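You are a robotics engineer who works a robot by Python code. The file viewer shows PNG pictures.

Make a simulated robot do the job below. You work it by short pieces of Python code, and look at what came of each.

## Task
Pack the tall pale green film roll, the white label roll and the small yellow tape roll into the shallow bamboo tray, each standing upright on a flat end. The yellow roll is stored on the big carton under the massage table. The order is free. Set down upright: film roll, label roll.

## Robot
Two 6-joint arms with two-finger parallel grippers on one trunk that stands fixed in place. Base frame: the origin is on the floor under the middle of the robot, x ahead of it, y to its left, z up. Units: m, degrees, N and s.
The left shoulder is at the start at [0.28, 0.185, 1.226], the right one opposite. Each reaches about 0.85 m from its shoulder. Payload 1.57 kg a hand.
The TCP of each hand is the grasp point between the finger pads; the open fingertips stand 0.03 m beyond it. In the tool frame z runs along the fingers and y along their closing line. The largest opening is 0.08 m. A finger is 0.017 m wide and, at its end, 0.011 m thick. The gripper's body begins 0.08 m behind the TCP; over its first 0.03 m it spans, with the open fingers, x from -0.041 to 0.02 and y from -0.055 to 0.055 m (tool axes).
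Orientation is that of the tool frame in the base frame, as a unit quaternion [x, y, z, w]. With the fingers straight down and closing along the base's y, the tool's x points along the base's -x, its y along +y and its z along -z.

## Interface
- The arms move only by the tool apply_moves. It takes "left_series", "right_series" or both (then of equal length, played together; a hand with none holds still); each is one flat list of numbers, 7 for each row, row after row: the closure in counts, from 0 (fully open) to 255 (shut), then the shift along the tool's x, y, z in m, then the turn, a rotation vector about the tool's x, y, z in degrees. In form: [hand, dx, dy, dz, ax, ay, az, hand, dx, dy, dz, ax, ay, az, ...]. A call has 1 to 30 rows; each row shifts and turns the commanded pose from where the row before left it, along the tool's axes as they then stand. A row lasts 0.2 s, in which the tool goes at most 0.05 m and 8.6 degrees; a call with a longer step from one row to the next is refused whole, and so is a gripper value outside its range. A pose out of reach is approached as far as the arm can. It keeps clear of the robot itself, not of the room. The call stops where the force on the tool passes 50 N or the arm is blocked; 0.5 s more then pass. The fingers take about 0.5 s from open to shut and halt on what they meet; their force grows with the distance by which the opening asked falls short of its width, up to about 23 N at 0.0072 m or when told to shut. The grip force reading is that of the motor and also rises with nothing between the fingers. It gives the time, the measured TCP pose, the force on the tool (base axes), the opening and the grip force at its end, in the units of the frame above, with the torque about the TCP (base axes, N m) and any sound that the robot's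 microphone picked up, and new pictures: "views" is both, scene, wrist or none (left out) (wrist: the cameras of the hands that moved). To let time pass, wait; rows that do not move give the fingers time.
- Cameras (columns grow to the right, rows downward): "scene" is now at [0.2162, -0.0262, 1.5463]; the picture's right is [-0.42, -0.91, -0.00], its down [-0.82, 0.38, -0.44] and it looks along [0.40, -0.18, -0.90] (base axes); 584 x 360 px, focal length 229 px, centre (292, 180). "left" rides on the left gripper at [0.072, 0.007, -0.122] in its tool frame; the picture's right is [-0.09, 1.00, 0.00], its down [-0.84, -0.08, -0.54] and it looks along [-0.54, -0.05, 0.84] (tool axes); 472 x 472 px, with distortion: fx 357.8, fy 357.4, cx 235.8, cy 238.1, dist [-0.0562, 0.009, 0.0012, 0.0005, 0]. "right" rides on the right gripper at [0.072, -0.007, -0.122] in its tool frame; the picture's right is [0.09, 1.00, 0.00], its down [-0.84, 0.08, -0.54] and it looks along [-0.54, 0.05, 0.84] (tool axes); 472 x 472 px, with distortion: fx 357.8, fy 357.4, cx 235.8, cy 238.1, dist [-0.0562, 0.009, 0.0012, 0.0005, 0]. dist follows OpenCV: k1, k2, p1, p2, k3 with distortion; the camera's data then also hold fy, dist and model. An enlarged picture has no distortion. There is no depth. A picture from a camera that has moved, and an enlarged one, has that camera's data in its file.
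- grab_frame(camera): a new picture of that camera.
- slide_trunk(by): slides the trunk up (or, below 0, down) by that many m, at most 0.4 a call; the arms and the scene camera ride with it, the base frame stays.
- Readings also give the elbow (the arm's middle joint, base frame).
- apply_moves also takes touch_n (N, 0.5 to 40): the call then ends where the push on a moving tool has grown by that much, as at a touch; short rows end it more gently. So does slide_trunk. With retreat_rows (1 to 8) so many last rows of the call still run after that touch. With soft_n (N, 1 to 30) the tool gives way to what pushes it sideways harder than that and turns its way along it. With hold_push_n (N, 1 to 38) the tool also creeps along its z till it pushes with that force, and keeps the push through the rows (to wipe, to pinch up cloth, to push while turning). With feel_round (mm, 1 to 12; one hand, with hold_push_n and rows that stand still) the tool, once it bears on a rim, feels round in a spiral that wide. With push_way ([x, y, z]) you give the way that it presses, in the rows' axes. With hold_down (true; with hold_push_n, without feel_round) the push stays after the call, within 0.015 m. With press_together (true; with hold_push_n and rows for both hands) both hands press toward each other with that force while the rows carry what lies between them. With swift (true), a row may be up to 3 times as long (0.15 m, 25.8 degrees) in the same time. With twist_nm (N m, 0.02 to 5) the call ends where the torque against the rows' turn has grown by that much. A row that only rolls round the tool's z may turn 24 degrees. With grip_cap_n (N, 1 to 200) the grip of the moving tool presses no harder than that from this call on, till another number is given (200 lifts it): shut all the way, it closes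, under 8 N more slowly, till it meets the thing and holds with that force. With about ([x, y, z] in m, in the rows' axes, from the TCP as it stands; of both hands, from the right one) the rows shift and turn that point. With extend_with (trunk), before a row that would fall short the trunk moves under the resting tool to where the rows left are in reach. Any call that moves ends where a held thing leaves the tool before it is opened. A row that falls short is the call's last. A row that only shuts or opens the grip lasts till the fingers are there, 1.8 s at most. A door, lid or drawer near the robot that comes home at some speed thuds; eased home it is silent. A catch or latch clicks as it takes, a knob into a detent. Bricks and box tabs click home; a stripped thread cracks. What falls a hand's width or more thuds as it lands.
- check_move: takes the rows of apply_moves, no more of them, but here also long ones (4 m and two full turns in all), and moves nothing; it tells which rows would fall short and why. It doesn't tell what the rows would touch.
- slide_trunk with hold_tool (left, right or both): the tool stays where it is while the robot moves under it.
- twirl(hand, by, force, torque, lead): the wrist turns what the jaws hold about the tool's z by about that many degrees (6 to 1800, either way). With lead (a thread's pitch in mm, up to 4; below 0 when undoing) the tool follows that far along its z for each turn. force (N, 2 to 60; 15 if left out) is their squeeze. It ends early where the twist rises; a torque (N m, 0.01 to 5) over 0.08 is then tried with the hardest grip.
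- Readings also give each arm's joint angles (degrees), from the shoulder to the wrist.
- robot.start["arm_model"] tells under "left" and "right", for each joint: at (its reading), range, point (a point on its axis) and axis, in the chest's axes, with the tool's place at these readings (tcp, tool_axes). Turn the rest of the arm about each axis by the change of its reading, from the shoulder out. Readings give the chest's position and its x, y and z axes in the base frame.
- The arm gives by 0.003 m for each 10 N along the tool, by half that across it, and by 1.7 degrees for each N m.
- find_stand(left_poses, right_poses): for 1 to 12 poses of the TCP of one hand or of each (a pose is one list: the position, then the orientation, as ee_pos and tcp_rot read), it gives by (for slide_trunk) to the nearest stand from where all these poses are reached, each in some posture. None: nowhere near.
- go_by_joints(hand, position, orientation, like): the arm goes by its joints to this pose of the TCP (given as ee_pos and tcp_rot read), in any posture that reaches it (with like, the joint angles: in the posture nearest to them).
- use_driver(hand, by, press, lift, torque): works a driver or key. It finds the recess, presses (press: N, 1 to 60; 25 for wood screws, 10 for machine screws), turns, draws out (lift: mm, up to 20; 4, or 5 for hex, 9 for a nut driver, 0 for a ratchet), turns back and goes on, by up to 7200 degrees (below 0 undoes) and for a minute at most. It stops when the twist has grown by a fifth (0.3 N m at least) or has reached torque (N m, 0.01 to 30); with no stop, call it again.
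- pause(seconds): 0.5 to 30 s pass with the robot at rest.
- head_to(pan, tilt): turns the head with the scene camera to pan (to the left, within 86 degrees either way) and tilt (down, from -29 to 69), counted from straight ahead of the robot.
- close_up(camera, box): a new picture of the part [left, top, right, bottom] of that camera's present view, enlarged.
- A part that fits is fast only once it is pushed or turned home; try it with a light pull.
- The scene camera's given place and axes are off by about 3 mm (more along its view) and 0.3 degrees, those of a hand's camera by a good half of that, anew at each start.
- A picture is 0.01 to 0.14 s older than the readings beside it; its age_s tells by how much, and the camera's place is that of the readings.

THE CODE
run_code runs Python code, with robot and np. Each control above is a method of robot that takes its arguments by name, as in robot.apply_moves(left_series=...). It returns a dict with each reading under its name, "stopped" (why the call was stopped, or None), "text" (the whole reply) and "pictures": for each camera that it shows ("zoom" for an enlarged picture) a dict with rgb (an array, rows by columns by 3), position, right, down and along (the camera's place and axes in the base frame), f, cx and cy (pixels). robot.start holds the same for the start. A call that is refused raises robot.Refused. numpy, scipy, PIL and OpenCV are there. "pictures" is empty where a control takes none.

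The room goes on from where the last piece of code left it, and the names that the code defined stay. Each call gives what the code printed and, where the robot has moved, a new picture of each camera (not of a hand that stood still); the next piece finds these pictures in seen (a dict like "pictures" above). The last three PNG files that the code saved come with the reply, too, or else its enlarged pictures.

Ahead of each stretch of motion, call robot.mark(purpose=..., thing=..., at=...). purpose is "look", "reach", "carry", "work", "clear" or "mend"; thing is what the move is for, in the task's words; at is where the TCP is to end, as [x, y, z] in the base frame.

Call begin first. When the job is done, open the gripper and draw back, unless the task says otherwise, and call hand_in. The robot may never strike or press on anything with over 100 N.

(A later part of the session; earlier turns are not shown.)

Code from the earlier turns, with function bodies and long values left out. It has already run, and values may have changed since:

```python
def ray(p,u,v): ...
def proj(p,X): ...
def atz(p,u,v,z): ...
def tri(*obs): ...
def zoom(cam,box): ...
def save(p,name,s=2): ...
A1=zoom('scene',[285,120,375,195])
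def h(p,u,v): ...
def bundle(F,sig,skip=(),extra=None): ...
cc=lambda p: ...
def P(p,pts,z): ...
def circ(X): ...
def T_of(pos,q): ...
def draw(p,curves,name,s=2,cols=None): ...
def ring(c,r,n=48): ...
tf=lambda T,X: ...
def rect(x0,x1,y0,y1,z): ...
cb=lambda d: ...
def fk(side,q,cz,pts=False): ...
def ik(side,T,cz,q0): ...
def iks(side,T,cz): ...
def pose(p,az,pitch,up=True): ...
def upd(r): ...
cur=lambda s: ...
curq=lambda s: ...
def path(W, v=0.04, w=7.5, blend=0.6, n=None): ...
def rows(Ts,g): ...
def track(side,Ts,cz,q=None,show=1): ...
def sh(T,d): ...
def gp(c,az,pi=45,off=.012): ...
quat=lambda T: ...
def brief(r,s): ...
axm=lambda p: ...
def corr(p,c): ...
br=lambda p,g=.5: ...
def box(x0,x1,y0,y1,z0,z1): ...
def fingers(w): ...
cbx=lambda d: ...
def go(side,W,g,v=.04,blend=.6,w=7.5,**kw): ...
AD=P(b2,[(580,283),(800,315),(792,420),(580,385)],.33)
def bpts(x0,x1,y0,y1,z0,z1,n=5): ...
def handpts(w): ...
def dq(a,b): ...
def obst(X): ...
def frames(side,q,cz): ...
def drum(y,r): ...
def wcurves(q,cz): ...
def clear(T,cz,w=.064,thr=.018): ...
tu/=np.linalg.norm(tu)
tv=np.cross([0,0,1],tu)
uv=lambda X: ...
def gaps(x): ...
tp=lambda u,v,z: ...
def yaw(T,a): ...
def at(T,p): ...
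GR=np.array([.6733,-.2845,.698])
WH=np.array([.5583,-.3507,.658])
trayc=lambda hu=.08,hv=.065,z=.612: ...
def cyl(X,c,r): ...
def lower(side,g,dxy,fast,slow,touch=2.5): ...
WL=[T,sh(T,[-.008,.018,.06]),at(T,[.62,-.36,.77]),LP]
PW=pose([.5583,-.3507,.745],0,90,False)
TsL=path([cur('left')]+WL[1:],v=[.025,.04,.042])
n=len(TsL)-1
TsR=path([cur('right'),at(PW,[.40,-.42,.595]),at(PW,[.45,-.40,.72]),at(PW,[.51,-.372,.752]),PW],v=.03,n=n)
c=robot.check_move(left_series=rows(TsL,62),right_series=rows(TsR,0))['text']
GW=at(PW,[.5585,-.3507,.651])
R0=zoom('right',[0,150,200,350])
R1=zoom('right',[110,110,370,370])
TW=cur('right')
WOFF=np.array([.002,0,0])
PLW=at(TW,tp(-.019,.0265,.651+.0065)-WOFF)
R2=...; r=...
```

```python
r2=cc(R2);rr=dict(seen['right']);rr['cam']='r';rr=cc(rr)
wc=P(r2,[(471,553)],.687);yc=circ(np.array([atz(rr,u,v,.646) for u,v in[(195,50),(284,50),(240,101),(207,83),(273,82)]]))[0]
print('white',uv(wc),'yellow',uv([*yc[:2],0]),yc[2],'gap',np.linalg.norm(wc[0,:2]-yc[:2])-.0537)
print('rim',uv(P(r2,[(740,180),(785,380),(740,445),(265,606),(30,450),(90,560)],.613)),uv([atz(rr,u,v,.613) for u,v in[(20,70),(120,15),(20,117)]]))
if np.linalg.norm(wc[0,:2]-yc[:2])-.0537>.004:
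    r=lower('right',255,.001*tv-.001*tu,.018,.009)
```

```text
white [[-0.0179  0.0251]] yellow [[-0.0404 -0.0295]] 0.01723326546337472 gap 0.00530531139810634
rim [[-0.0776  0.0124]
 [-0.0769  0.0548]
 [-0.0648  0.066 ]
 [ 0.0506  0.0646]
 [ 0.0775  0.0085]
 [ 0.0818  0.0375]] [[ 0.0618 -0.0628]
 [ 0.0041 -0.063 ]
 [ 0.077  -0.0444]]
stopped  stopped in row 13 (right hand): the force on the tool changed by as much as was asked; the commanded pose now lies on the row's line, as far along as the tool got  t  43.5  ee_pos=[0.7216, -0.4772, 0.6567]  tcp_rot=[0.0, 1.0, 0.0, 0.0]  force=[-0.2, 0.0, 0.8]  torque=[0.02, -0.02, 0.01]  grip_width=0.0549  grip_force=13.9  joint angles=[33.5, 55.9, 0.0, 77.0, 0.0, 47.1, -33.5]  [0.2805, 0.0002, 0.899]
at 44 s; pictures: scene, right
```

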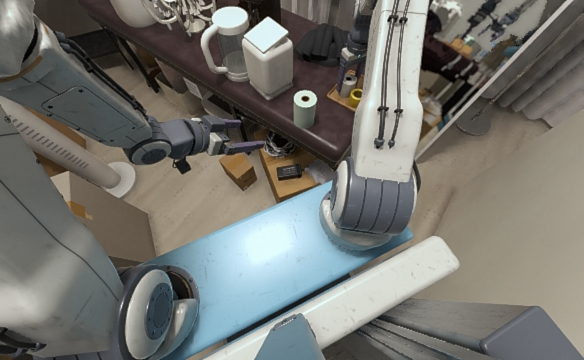

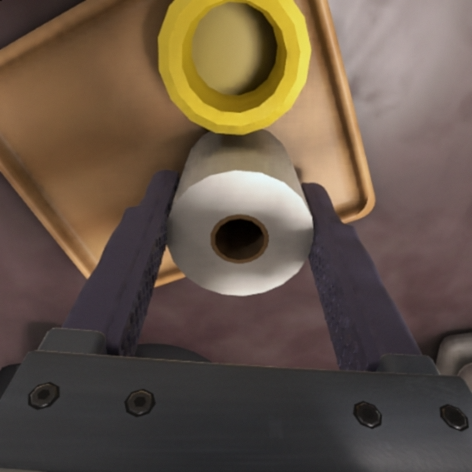

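```python
print('bin',P(cc(A1),[(55,295),(225,185)],.598))
T=cur('right');PG=pose([.6738,-.2845,.757],-25,90,False)
robot.mark(purpose='clear',thing='white label roll',at=T[:3,3].tolist())
r=upd(robot.apply_moves(right_series=[0,0,0,0,0,0,0]));brief(r,'right')
robot.mark(purpose='reach',thing='tall pale green film roll',at=PG[:3,3].tolist())
r=go('right',[sh(T,[0,0,.07]),pose([.712,-.44,.768],-5,90,False),PG],0,v=[.03,.036,.034])
R3=zoom('right',[0,0,472,472]);R3['cam']='r';draw(cc(R3),[ring(GR,.0348),ring(GR-[0,0,.1],.0348)],'a1.png')
```

```text
bin [[ 0.807  -0.2102  0.598 ]
 [ 0.8318 -0.3177  0.598 ]]
stopped  None  t  44.1  ee_pos=[0.7216, -0.4772, 0.6564]  tcp_rot=[0.0, 1.0, 0.0, 0.0]  force=[0.6, 0.2, 0.3]  torque=[-0.03, 0.02, 0.0]  grip_width=0.0795  grip_force=0.0  joint angles=[33.5, 56.0, 0.0, 77.0, 0.0, 47.1, -33.5]  [0.2805, 0.0001, 0.899]
stopped  None  t  46.8  ee_pos=[0.6722, -0.2864, 0.7562]  tcp_rot=[0.216, 0.976, -0.003, 0.001]  force=[0.3, -1.3, 1.0]  torque=[0.0, -0.03, 0.01]  grip_width=0.0795  grip_force=0.0  joint angles=[14.2, 27.5, 0.0, 110.4, -0.4, 42.1, 11.0]  [0.2805, 0.0001, 0.899]
rows 11 err [-0.0016 -0.0019 -0.0008] [-0.3606 -0.0375  0.0419] None
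at 47 s; pictures: scene, right, a1.png
```

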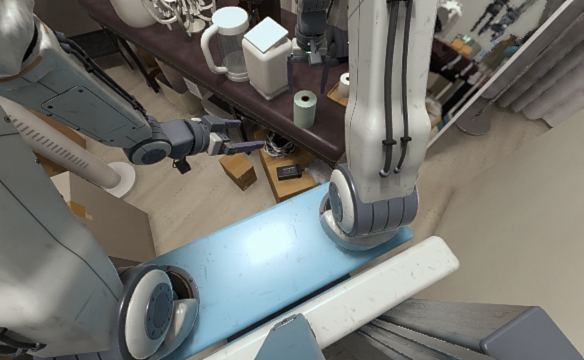

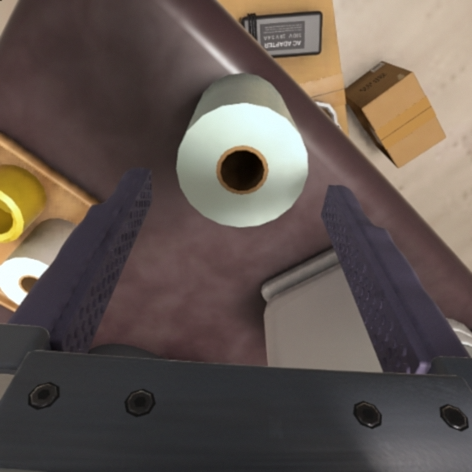

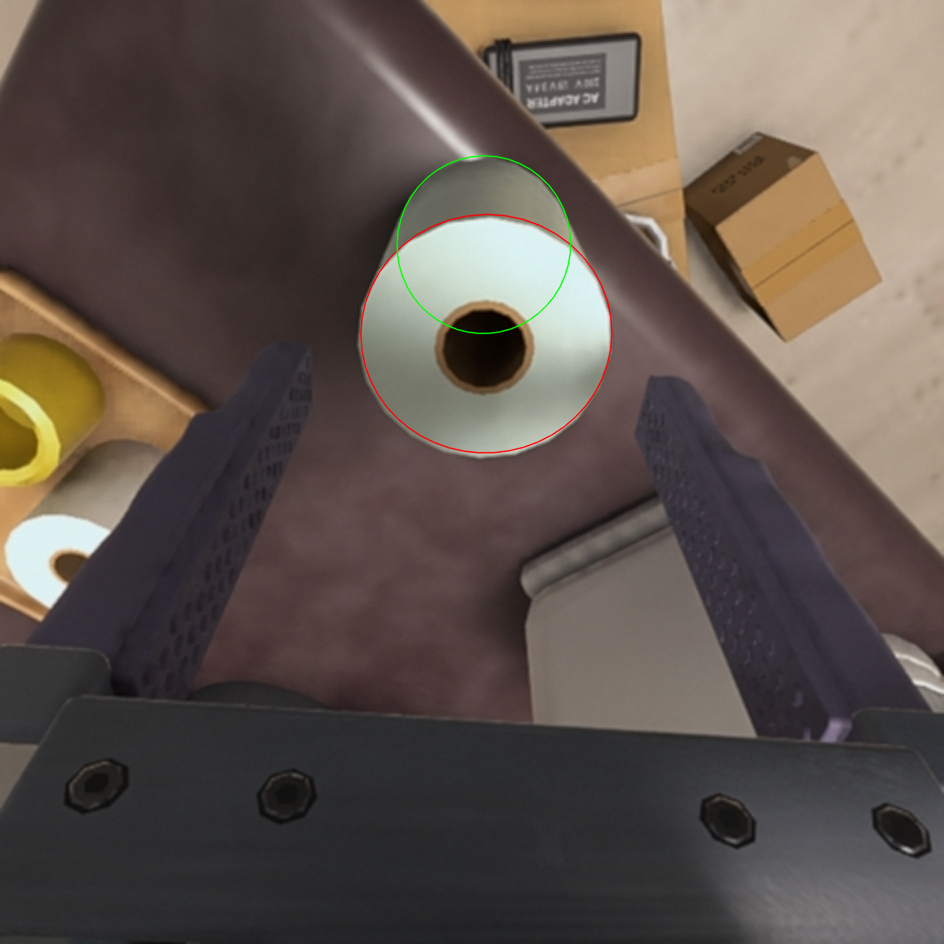

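```python
T=cur('right');Ti=np.linalg.inv(T)
bias=tf(np.linalg.inv(T_of([0.7202,-0.4793,0.6792],[0,1,0,-.001])),wc)[0];print(bias)
gt=tf(Ti,P(cc(R3),[(484,347)],.699))[0];gt[1]-=bias[1];print(gt)
gc=tf(T,gt)[0];print(gc)
d=(gc-T[:3,3])*.8;d[2]=0
r=go('right',[sh(T,d+[0,0,-.016]),sh(T,d+[0,0,.692-T[2,3]])],0,v=.014)
R4=zoom('right',[90,90,390,390]);R4['cam']='r';draw(cc(R4),[ring(GR,.0348)],'a1.png')
```

```text
[-0.0018 -0.0014 -0.0078]
[-0.0003  0.0036  0.0572]
[ 0.674  -0.2836  0.699 ]
stopped  None  t  48.6  ee_pos=[0.6756, -0.2823, 0.6922]  tcp_rot=[0.215, 0.977, -0.002, 0.001]  force=[0.6, -0.6, 1.6]  torque=[0.02, 0.01, 0.02]  grip_width=0.0795  grip_force=0.1  joint angles=[13.7, 35.9, 0.0, 111.8, -0.4, 32.3, 11.4]  [0.2805, 0.0002, 0.899]
rows 7 err [0.0019 0.0019 0.0002] [ 0.1121 -0.0243  0.1367] None
at 49 s; pictures: scene, right, a1.png
```

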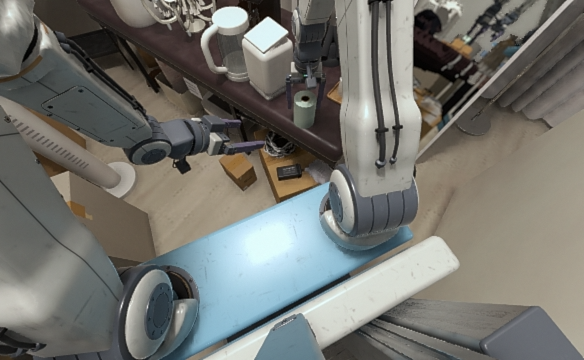

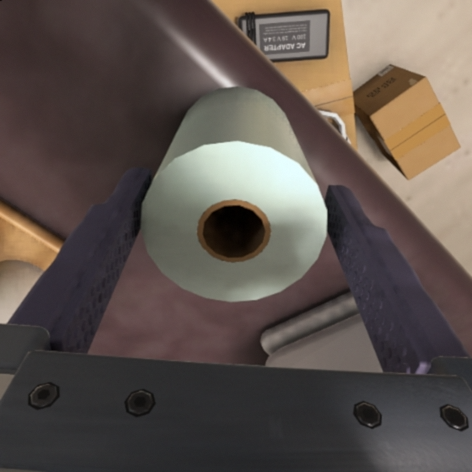

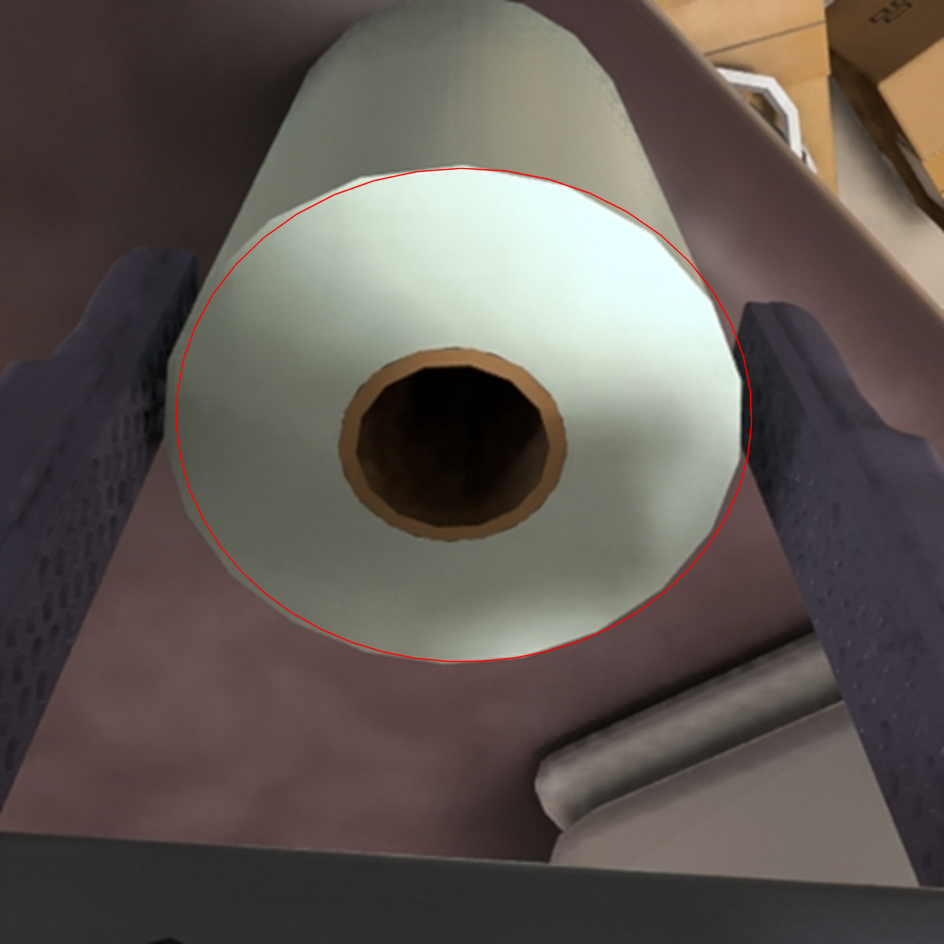

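```python
r=upd(robot.apply_moves(right_series=[10,.001,-.002,0,0,0,0, 255,0,0,0,0,0,0],grip_cap_n=22));brief(r,'right')
TN=cur('right')
PLG=at(yaw(TN,-35),tp(.035,-.0185,TN[2,3]+.006))
if .065<r['right_grip_width']<.073:
    robot.mark(purpose='carry',thing='tall pale green film roll',at=PLG[:3,3].tolist())
    r=go('right',[sh(TN,[0,-.004,.035]),yaw(sh(TN,[.01,-.08,.09]),-10),sh(PLG,[-.004,.03,.086]),sh(PLG,[0,0,.074])],255,v=[.02,.032,.034,.02])
    R5=zoom('right',[0,0,472,472]);R5['cam']='r';draw(cc(R5),[trayc(z=.613),ring(np.r_[cur('right')[:2,3],.6045],.0348),ring(tp(-.0203,.028,.665),.0278)],'a1.png')
    D12=zoom('left',[150,130,290,270]);D12['cam']='l';save(D12['rgb'][::-1,::-1],'a2.png')
```

```text
stopped  None  t  49.8  ee_pos=[0.6734, -0.2841, 0.6911]  tcp_rot=[0.215, 0.977, -0.001, 0.0]  force=[1.0, -0.4, 0.1]  torque=[0.02, 0.02, 0.02]  grip_width=0.0689  grip_force=22.9  joint angles=[14.1, 35.7, 0.0, 112.2, -0.2, 32.1, 10.9]  [0.2805, 0.0001, 0.8989]
stopped  None  t  53.7  ee_pos=[0.7087, -0.5461, 0.7726]  tcp_rot=[0.498, 0.867, 0.001, -0.001]  force=[0.2, 0.1, -3.3]  torque=[0.02, 0.03, -0.02]  grip_width=0.0689  grip_force=22.9  joint angles=[40.1, 51.2, 0.0, 61.6, 0.1, 67.4, 19.6]  [0.2806, 0.0001, 0.899]
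rows 13 err [0.0007 0.0017 0.0015] [ 0.2341 -0.0421  0.0758] None
at 54 s; pictures: scene, right, a1.png, a2.png
```

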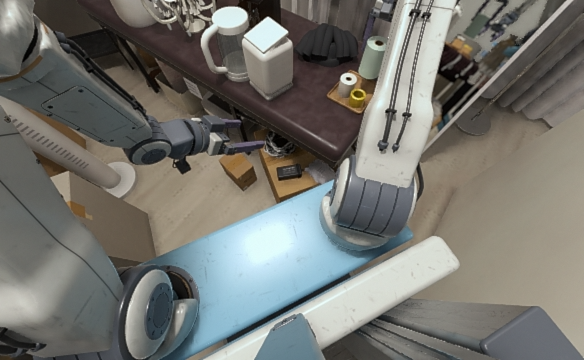

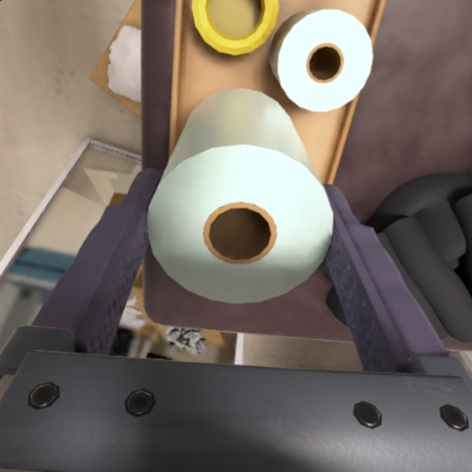

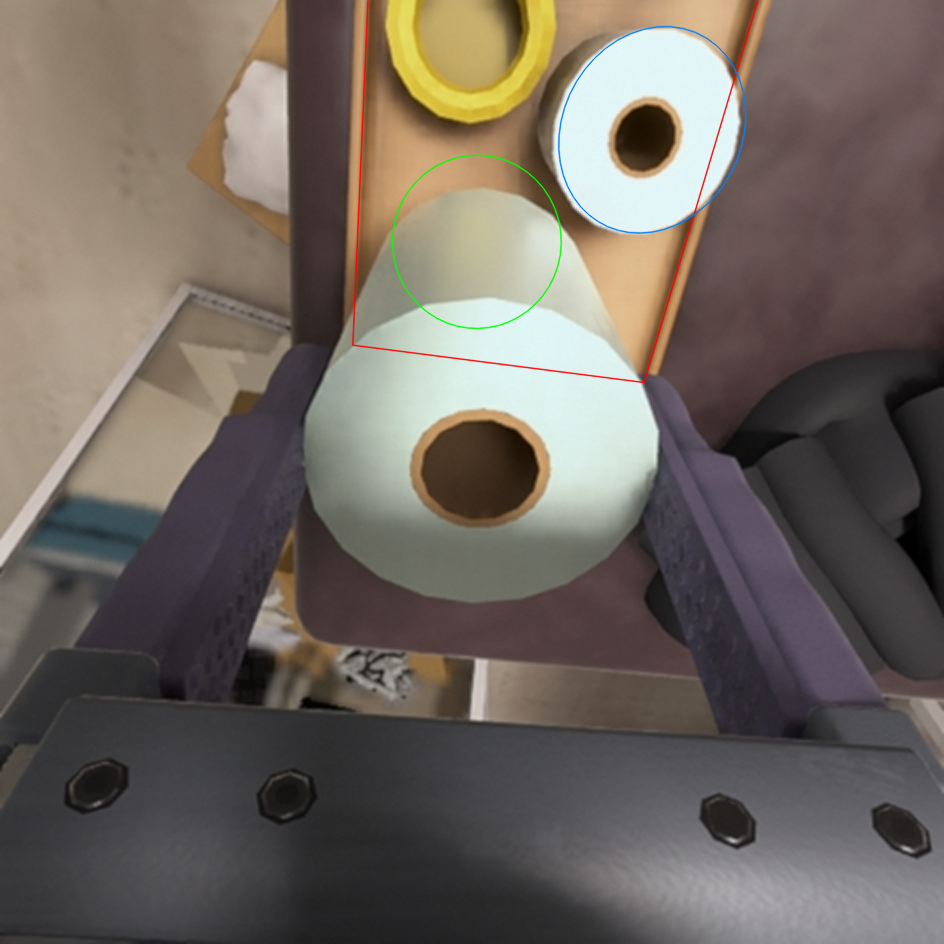

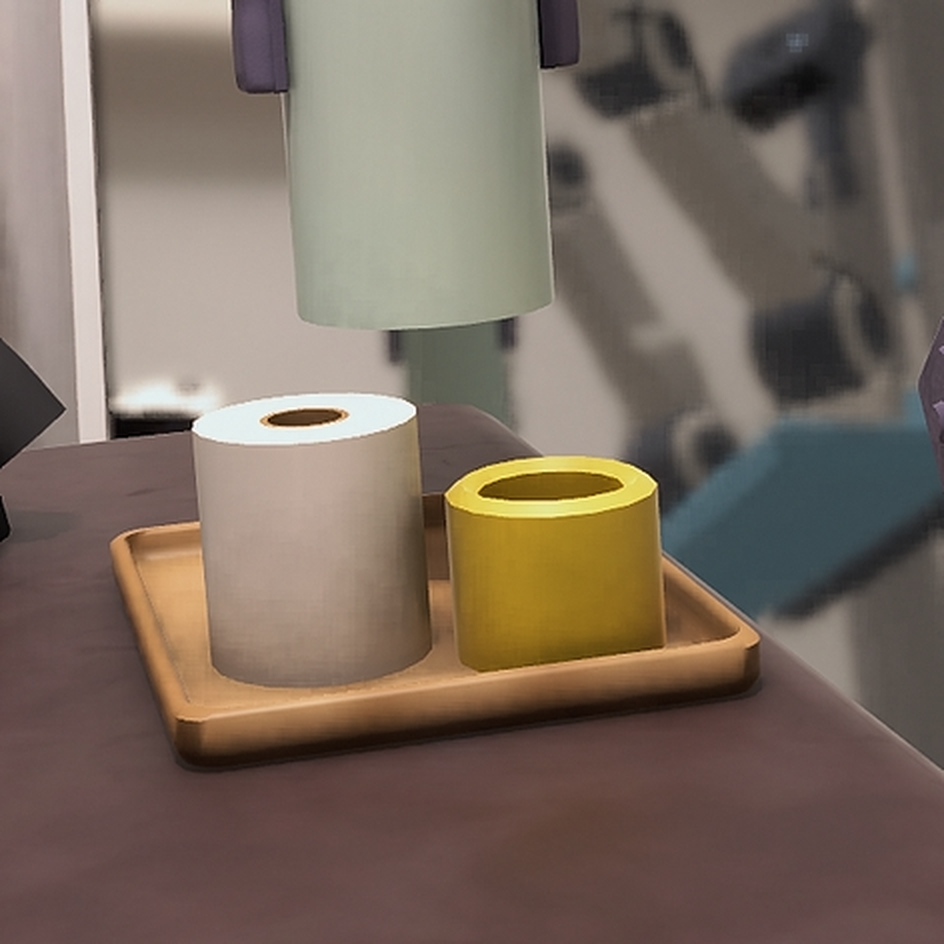

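```python
T=cur('right');print(uv(T[:3,3]))
r=go('right',[sh(T,[0,0,-.064])],255,v=.02)
if r['stopped'] is None and r['right_force'][2]<-1:
    e=PLG[:3,3]-cur('right')[:3,3];print(e)
    r=lower('right',255,np.zeros(3),max(-e[2]-.004,.001),.009,touch=3.5)
print(uv(cur('right')[:3,3]))
K6=zoom('scene',[305,50,405,120]);save(K6,'a1.png')
```

```text
[[ 0.0339 -0.0171]]
stopped  None  t  55.5  ee_pos=[0.7061, -0.5471, 0.7084]  tcp_rot=[0.502, 0.865, 0.002, -0.001]  force=[0.3, 0.0, -2.3]  torque=[-0.01, -0.01, 0.01]  grip_width=0.0689  grip_force=23.1  joint angles=[40.3, 55.8, 0.0, 65.4, 0.1, 58.9, 19.8]  [0.2805, 0.0001, 0.899]
rows 6 err [-0.0026 -0.001  -0.0002] [ 0.0991 -0.0564 -0.5117] None
[ 0.0019 -0.0007 -0.0113]
stopped  stopped in row 12 (right hand): the force on the tool changed by as much as was asked; the commanded pose now lies on the row's line, as far along as the tool got  t  58.3  ee_pos=[0.7068, -0.5451, 0.6974]  tcp_rot=[0.502, 0.865, 0.001, -0.001]  force=[0.2, 0.9, -1.8]  torque=[-0.03, 0.02, -0.06]  grip_width=0.0689  grip_force=23.1  joint angles=[40.3, 57.0, 0.0, 65.3, 0.1, 57.8, 19.9]  [0.2805, 0.0001, 0.8989]
[[ 0.0321 -0.0183]]
at 58 s; pictures: scene, right, a1.png
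```

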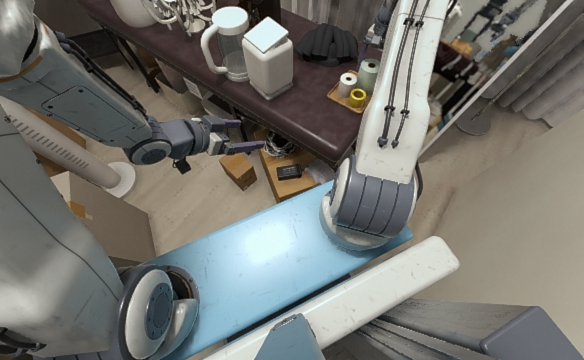

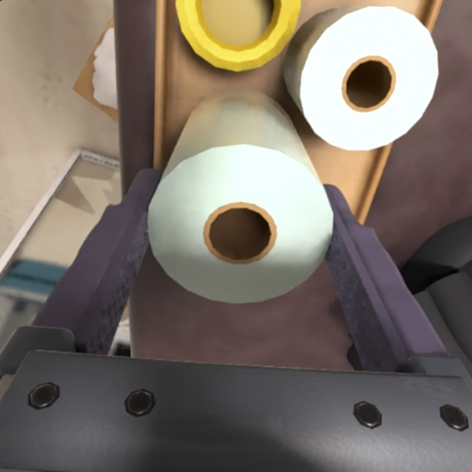

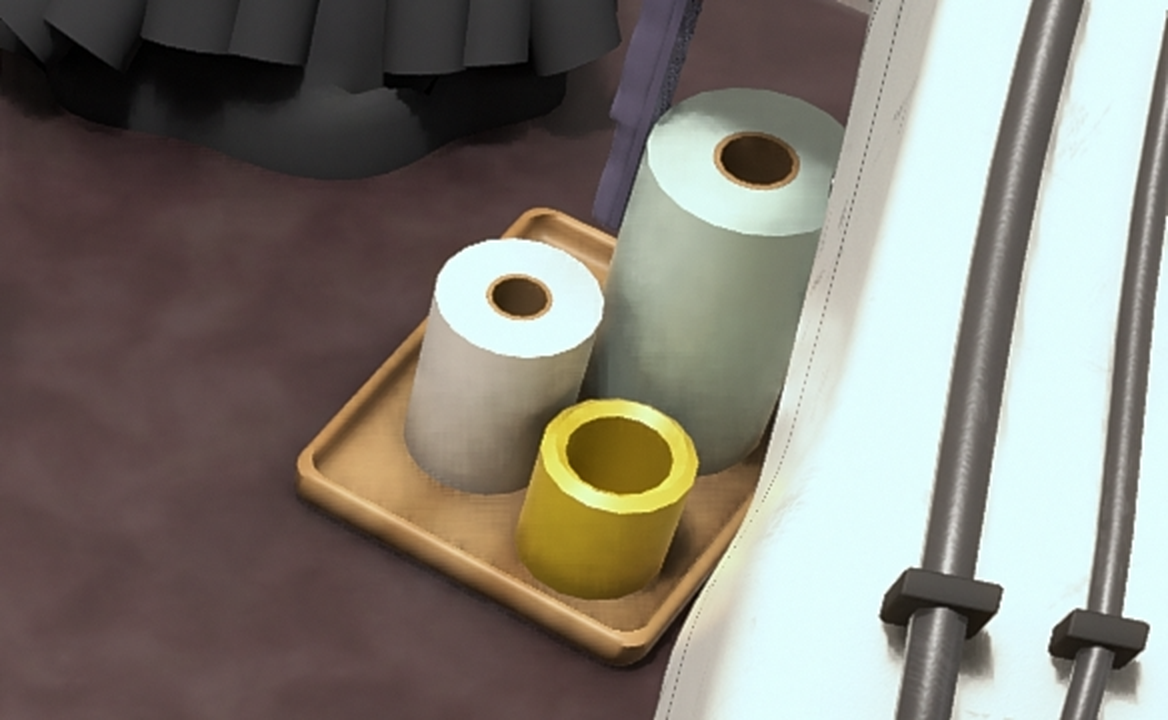

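```python
T=cur('right');E=at(T,[.55,-.52,.81])
robot.mark(purpose='clear',thing='tall pale green film roll',at=E[:3,3].tolist())
r=upd(robot.apply_moves(right_series=[0,0,0,0,0,0,0]));brief(r,'right')
r=go('right',[sh(T,[0,0,.085]),E],0,v=[.022,.04])
K7=zoom('scene',[305,50,405,120]);K7['cam']='s';draw(cc(K7),[trayc()],'a1.png')
D13=zoom('left',[140,120,300,280]);save(D13['rgb'][::-1,::-1],'a2.png')
K8=zoom('scene',[230,110,370,196]);K8['cam']='s';k8=cc(K8);k8['rgb']=br(k8,.7);draw(k8,[np.vstack([AD,AD[:1]]),ring([.806,-.235,.32],.08)],'a3.png')
```

```text
stopped  None  t  58.9  ee_pos=[0.7069, -0.5452, 0.6974]  tcp_rot=[0.502, 0.865, 0.001, -0.001]  force=[0.6, 0.0, -1.2]  torque=[-0.02, 0.01, 0.01]  grip_width=0.0801  grip_force=0.0  joint angles=[40.3, 57.1, 0.0, 65.2, 0.0, 57.8, 19.9]  [0.2805, 0.0001, 0.899]
stopped  None  t  61.5  ee_pos=[0.5496, -0.5218, 0.8079]  tcp_rot=[0.501, 0.866, 0.001, 0.0]  force=[0.4, -0.3, 0.4]  torque=[0.01, 0.02, 0.02]  grip_width=0.0801  grip_force=0.1  joint angles=[51.4, 26.0, 0.0, 100.5, 0.1, 53.5, 8.7]  [0.2805, 0.0002, 0.899]
rows 10 err [-0.0004 -0.0018 -0.0021] [-0.0575 -0.0993  0.1564] None
at 61 s; pictures: scene, right, a1.png, a2.png, a3.png
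```

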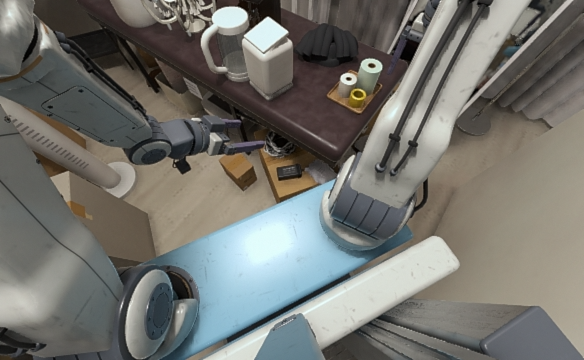

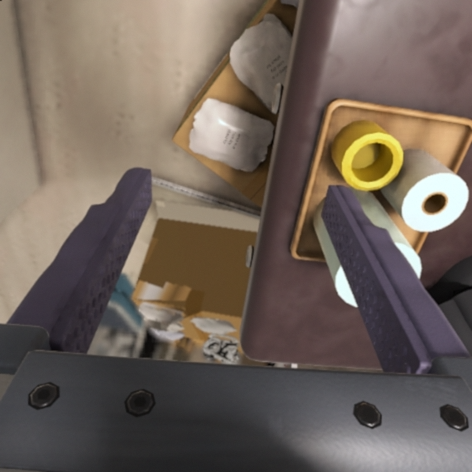

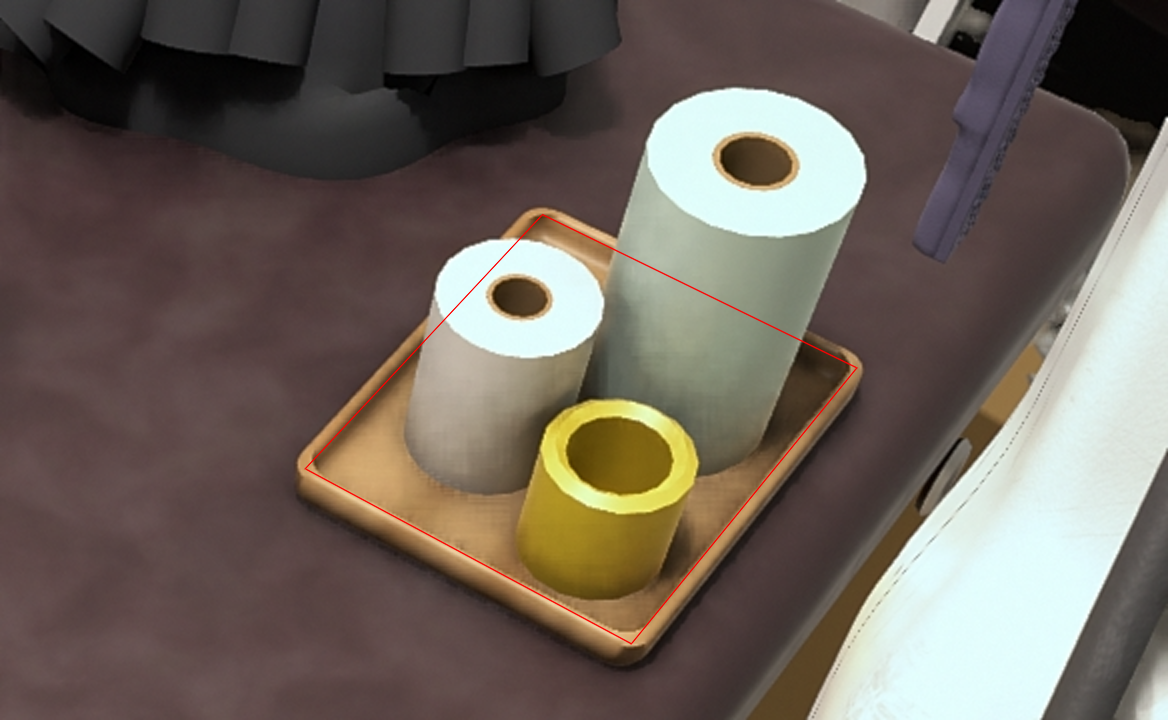

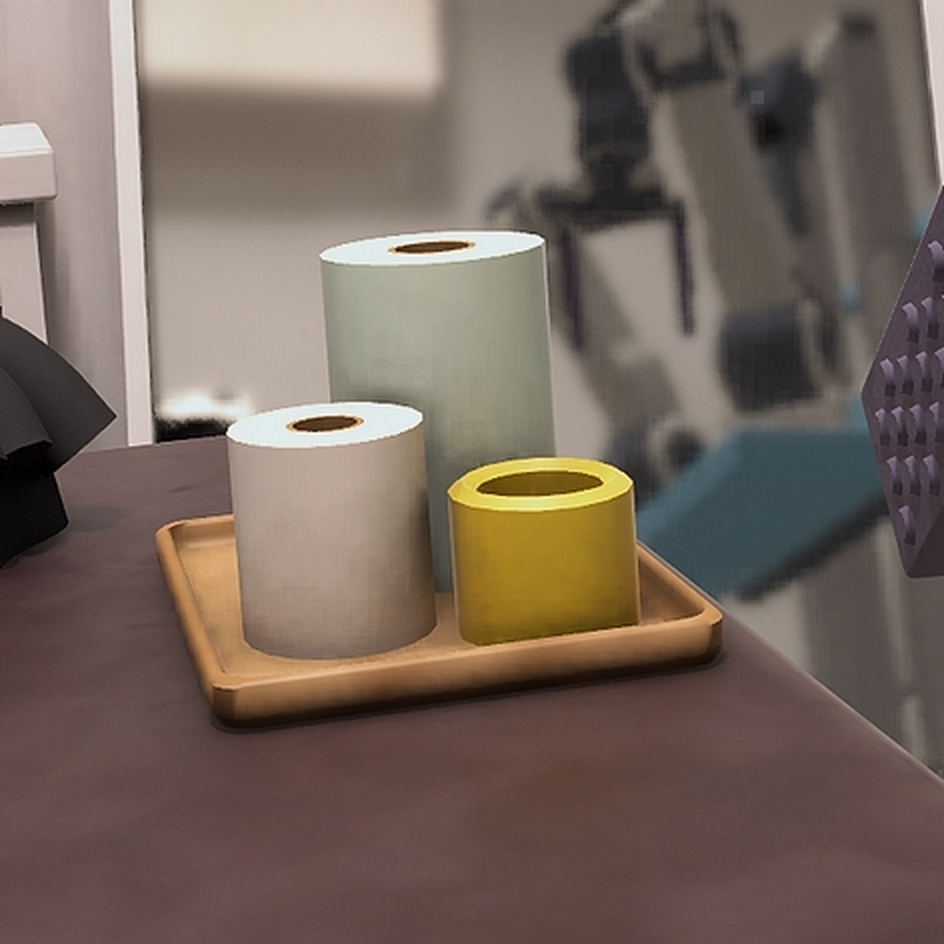

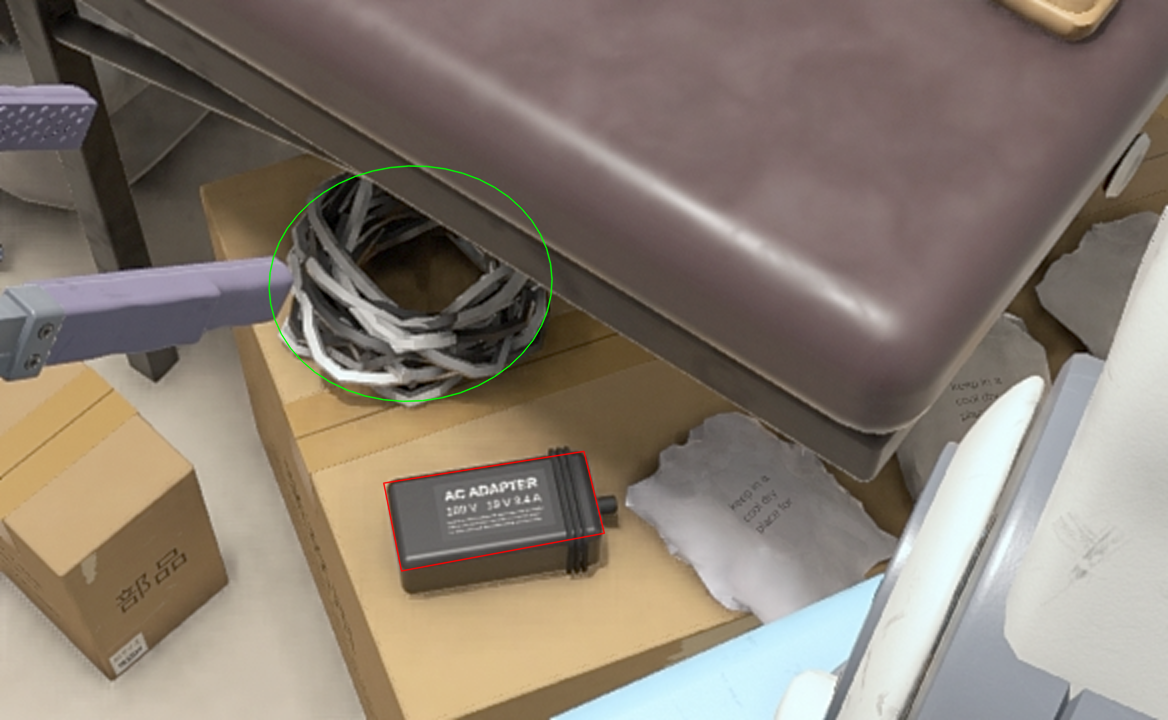

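Request:
hand_in()

```text
Handed in.
```

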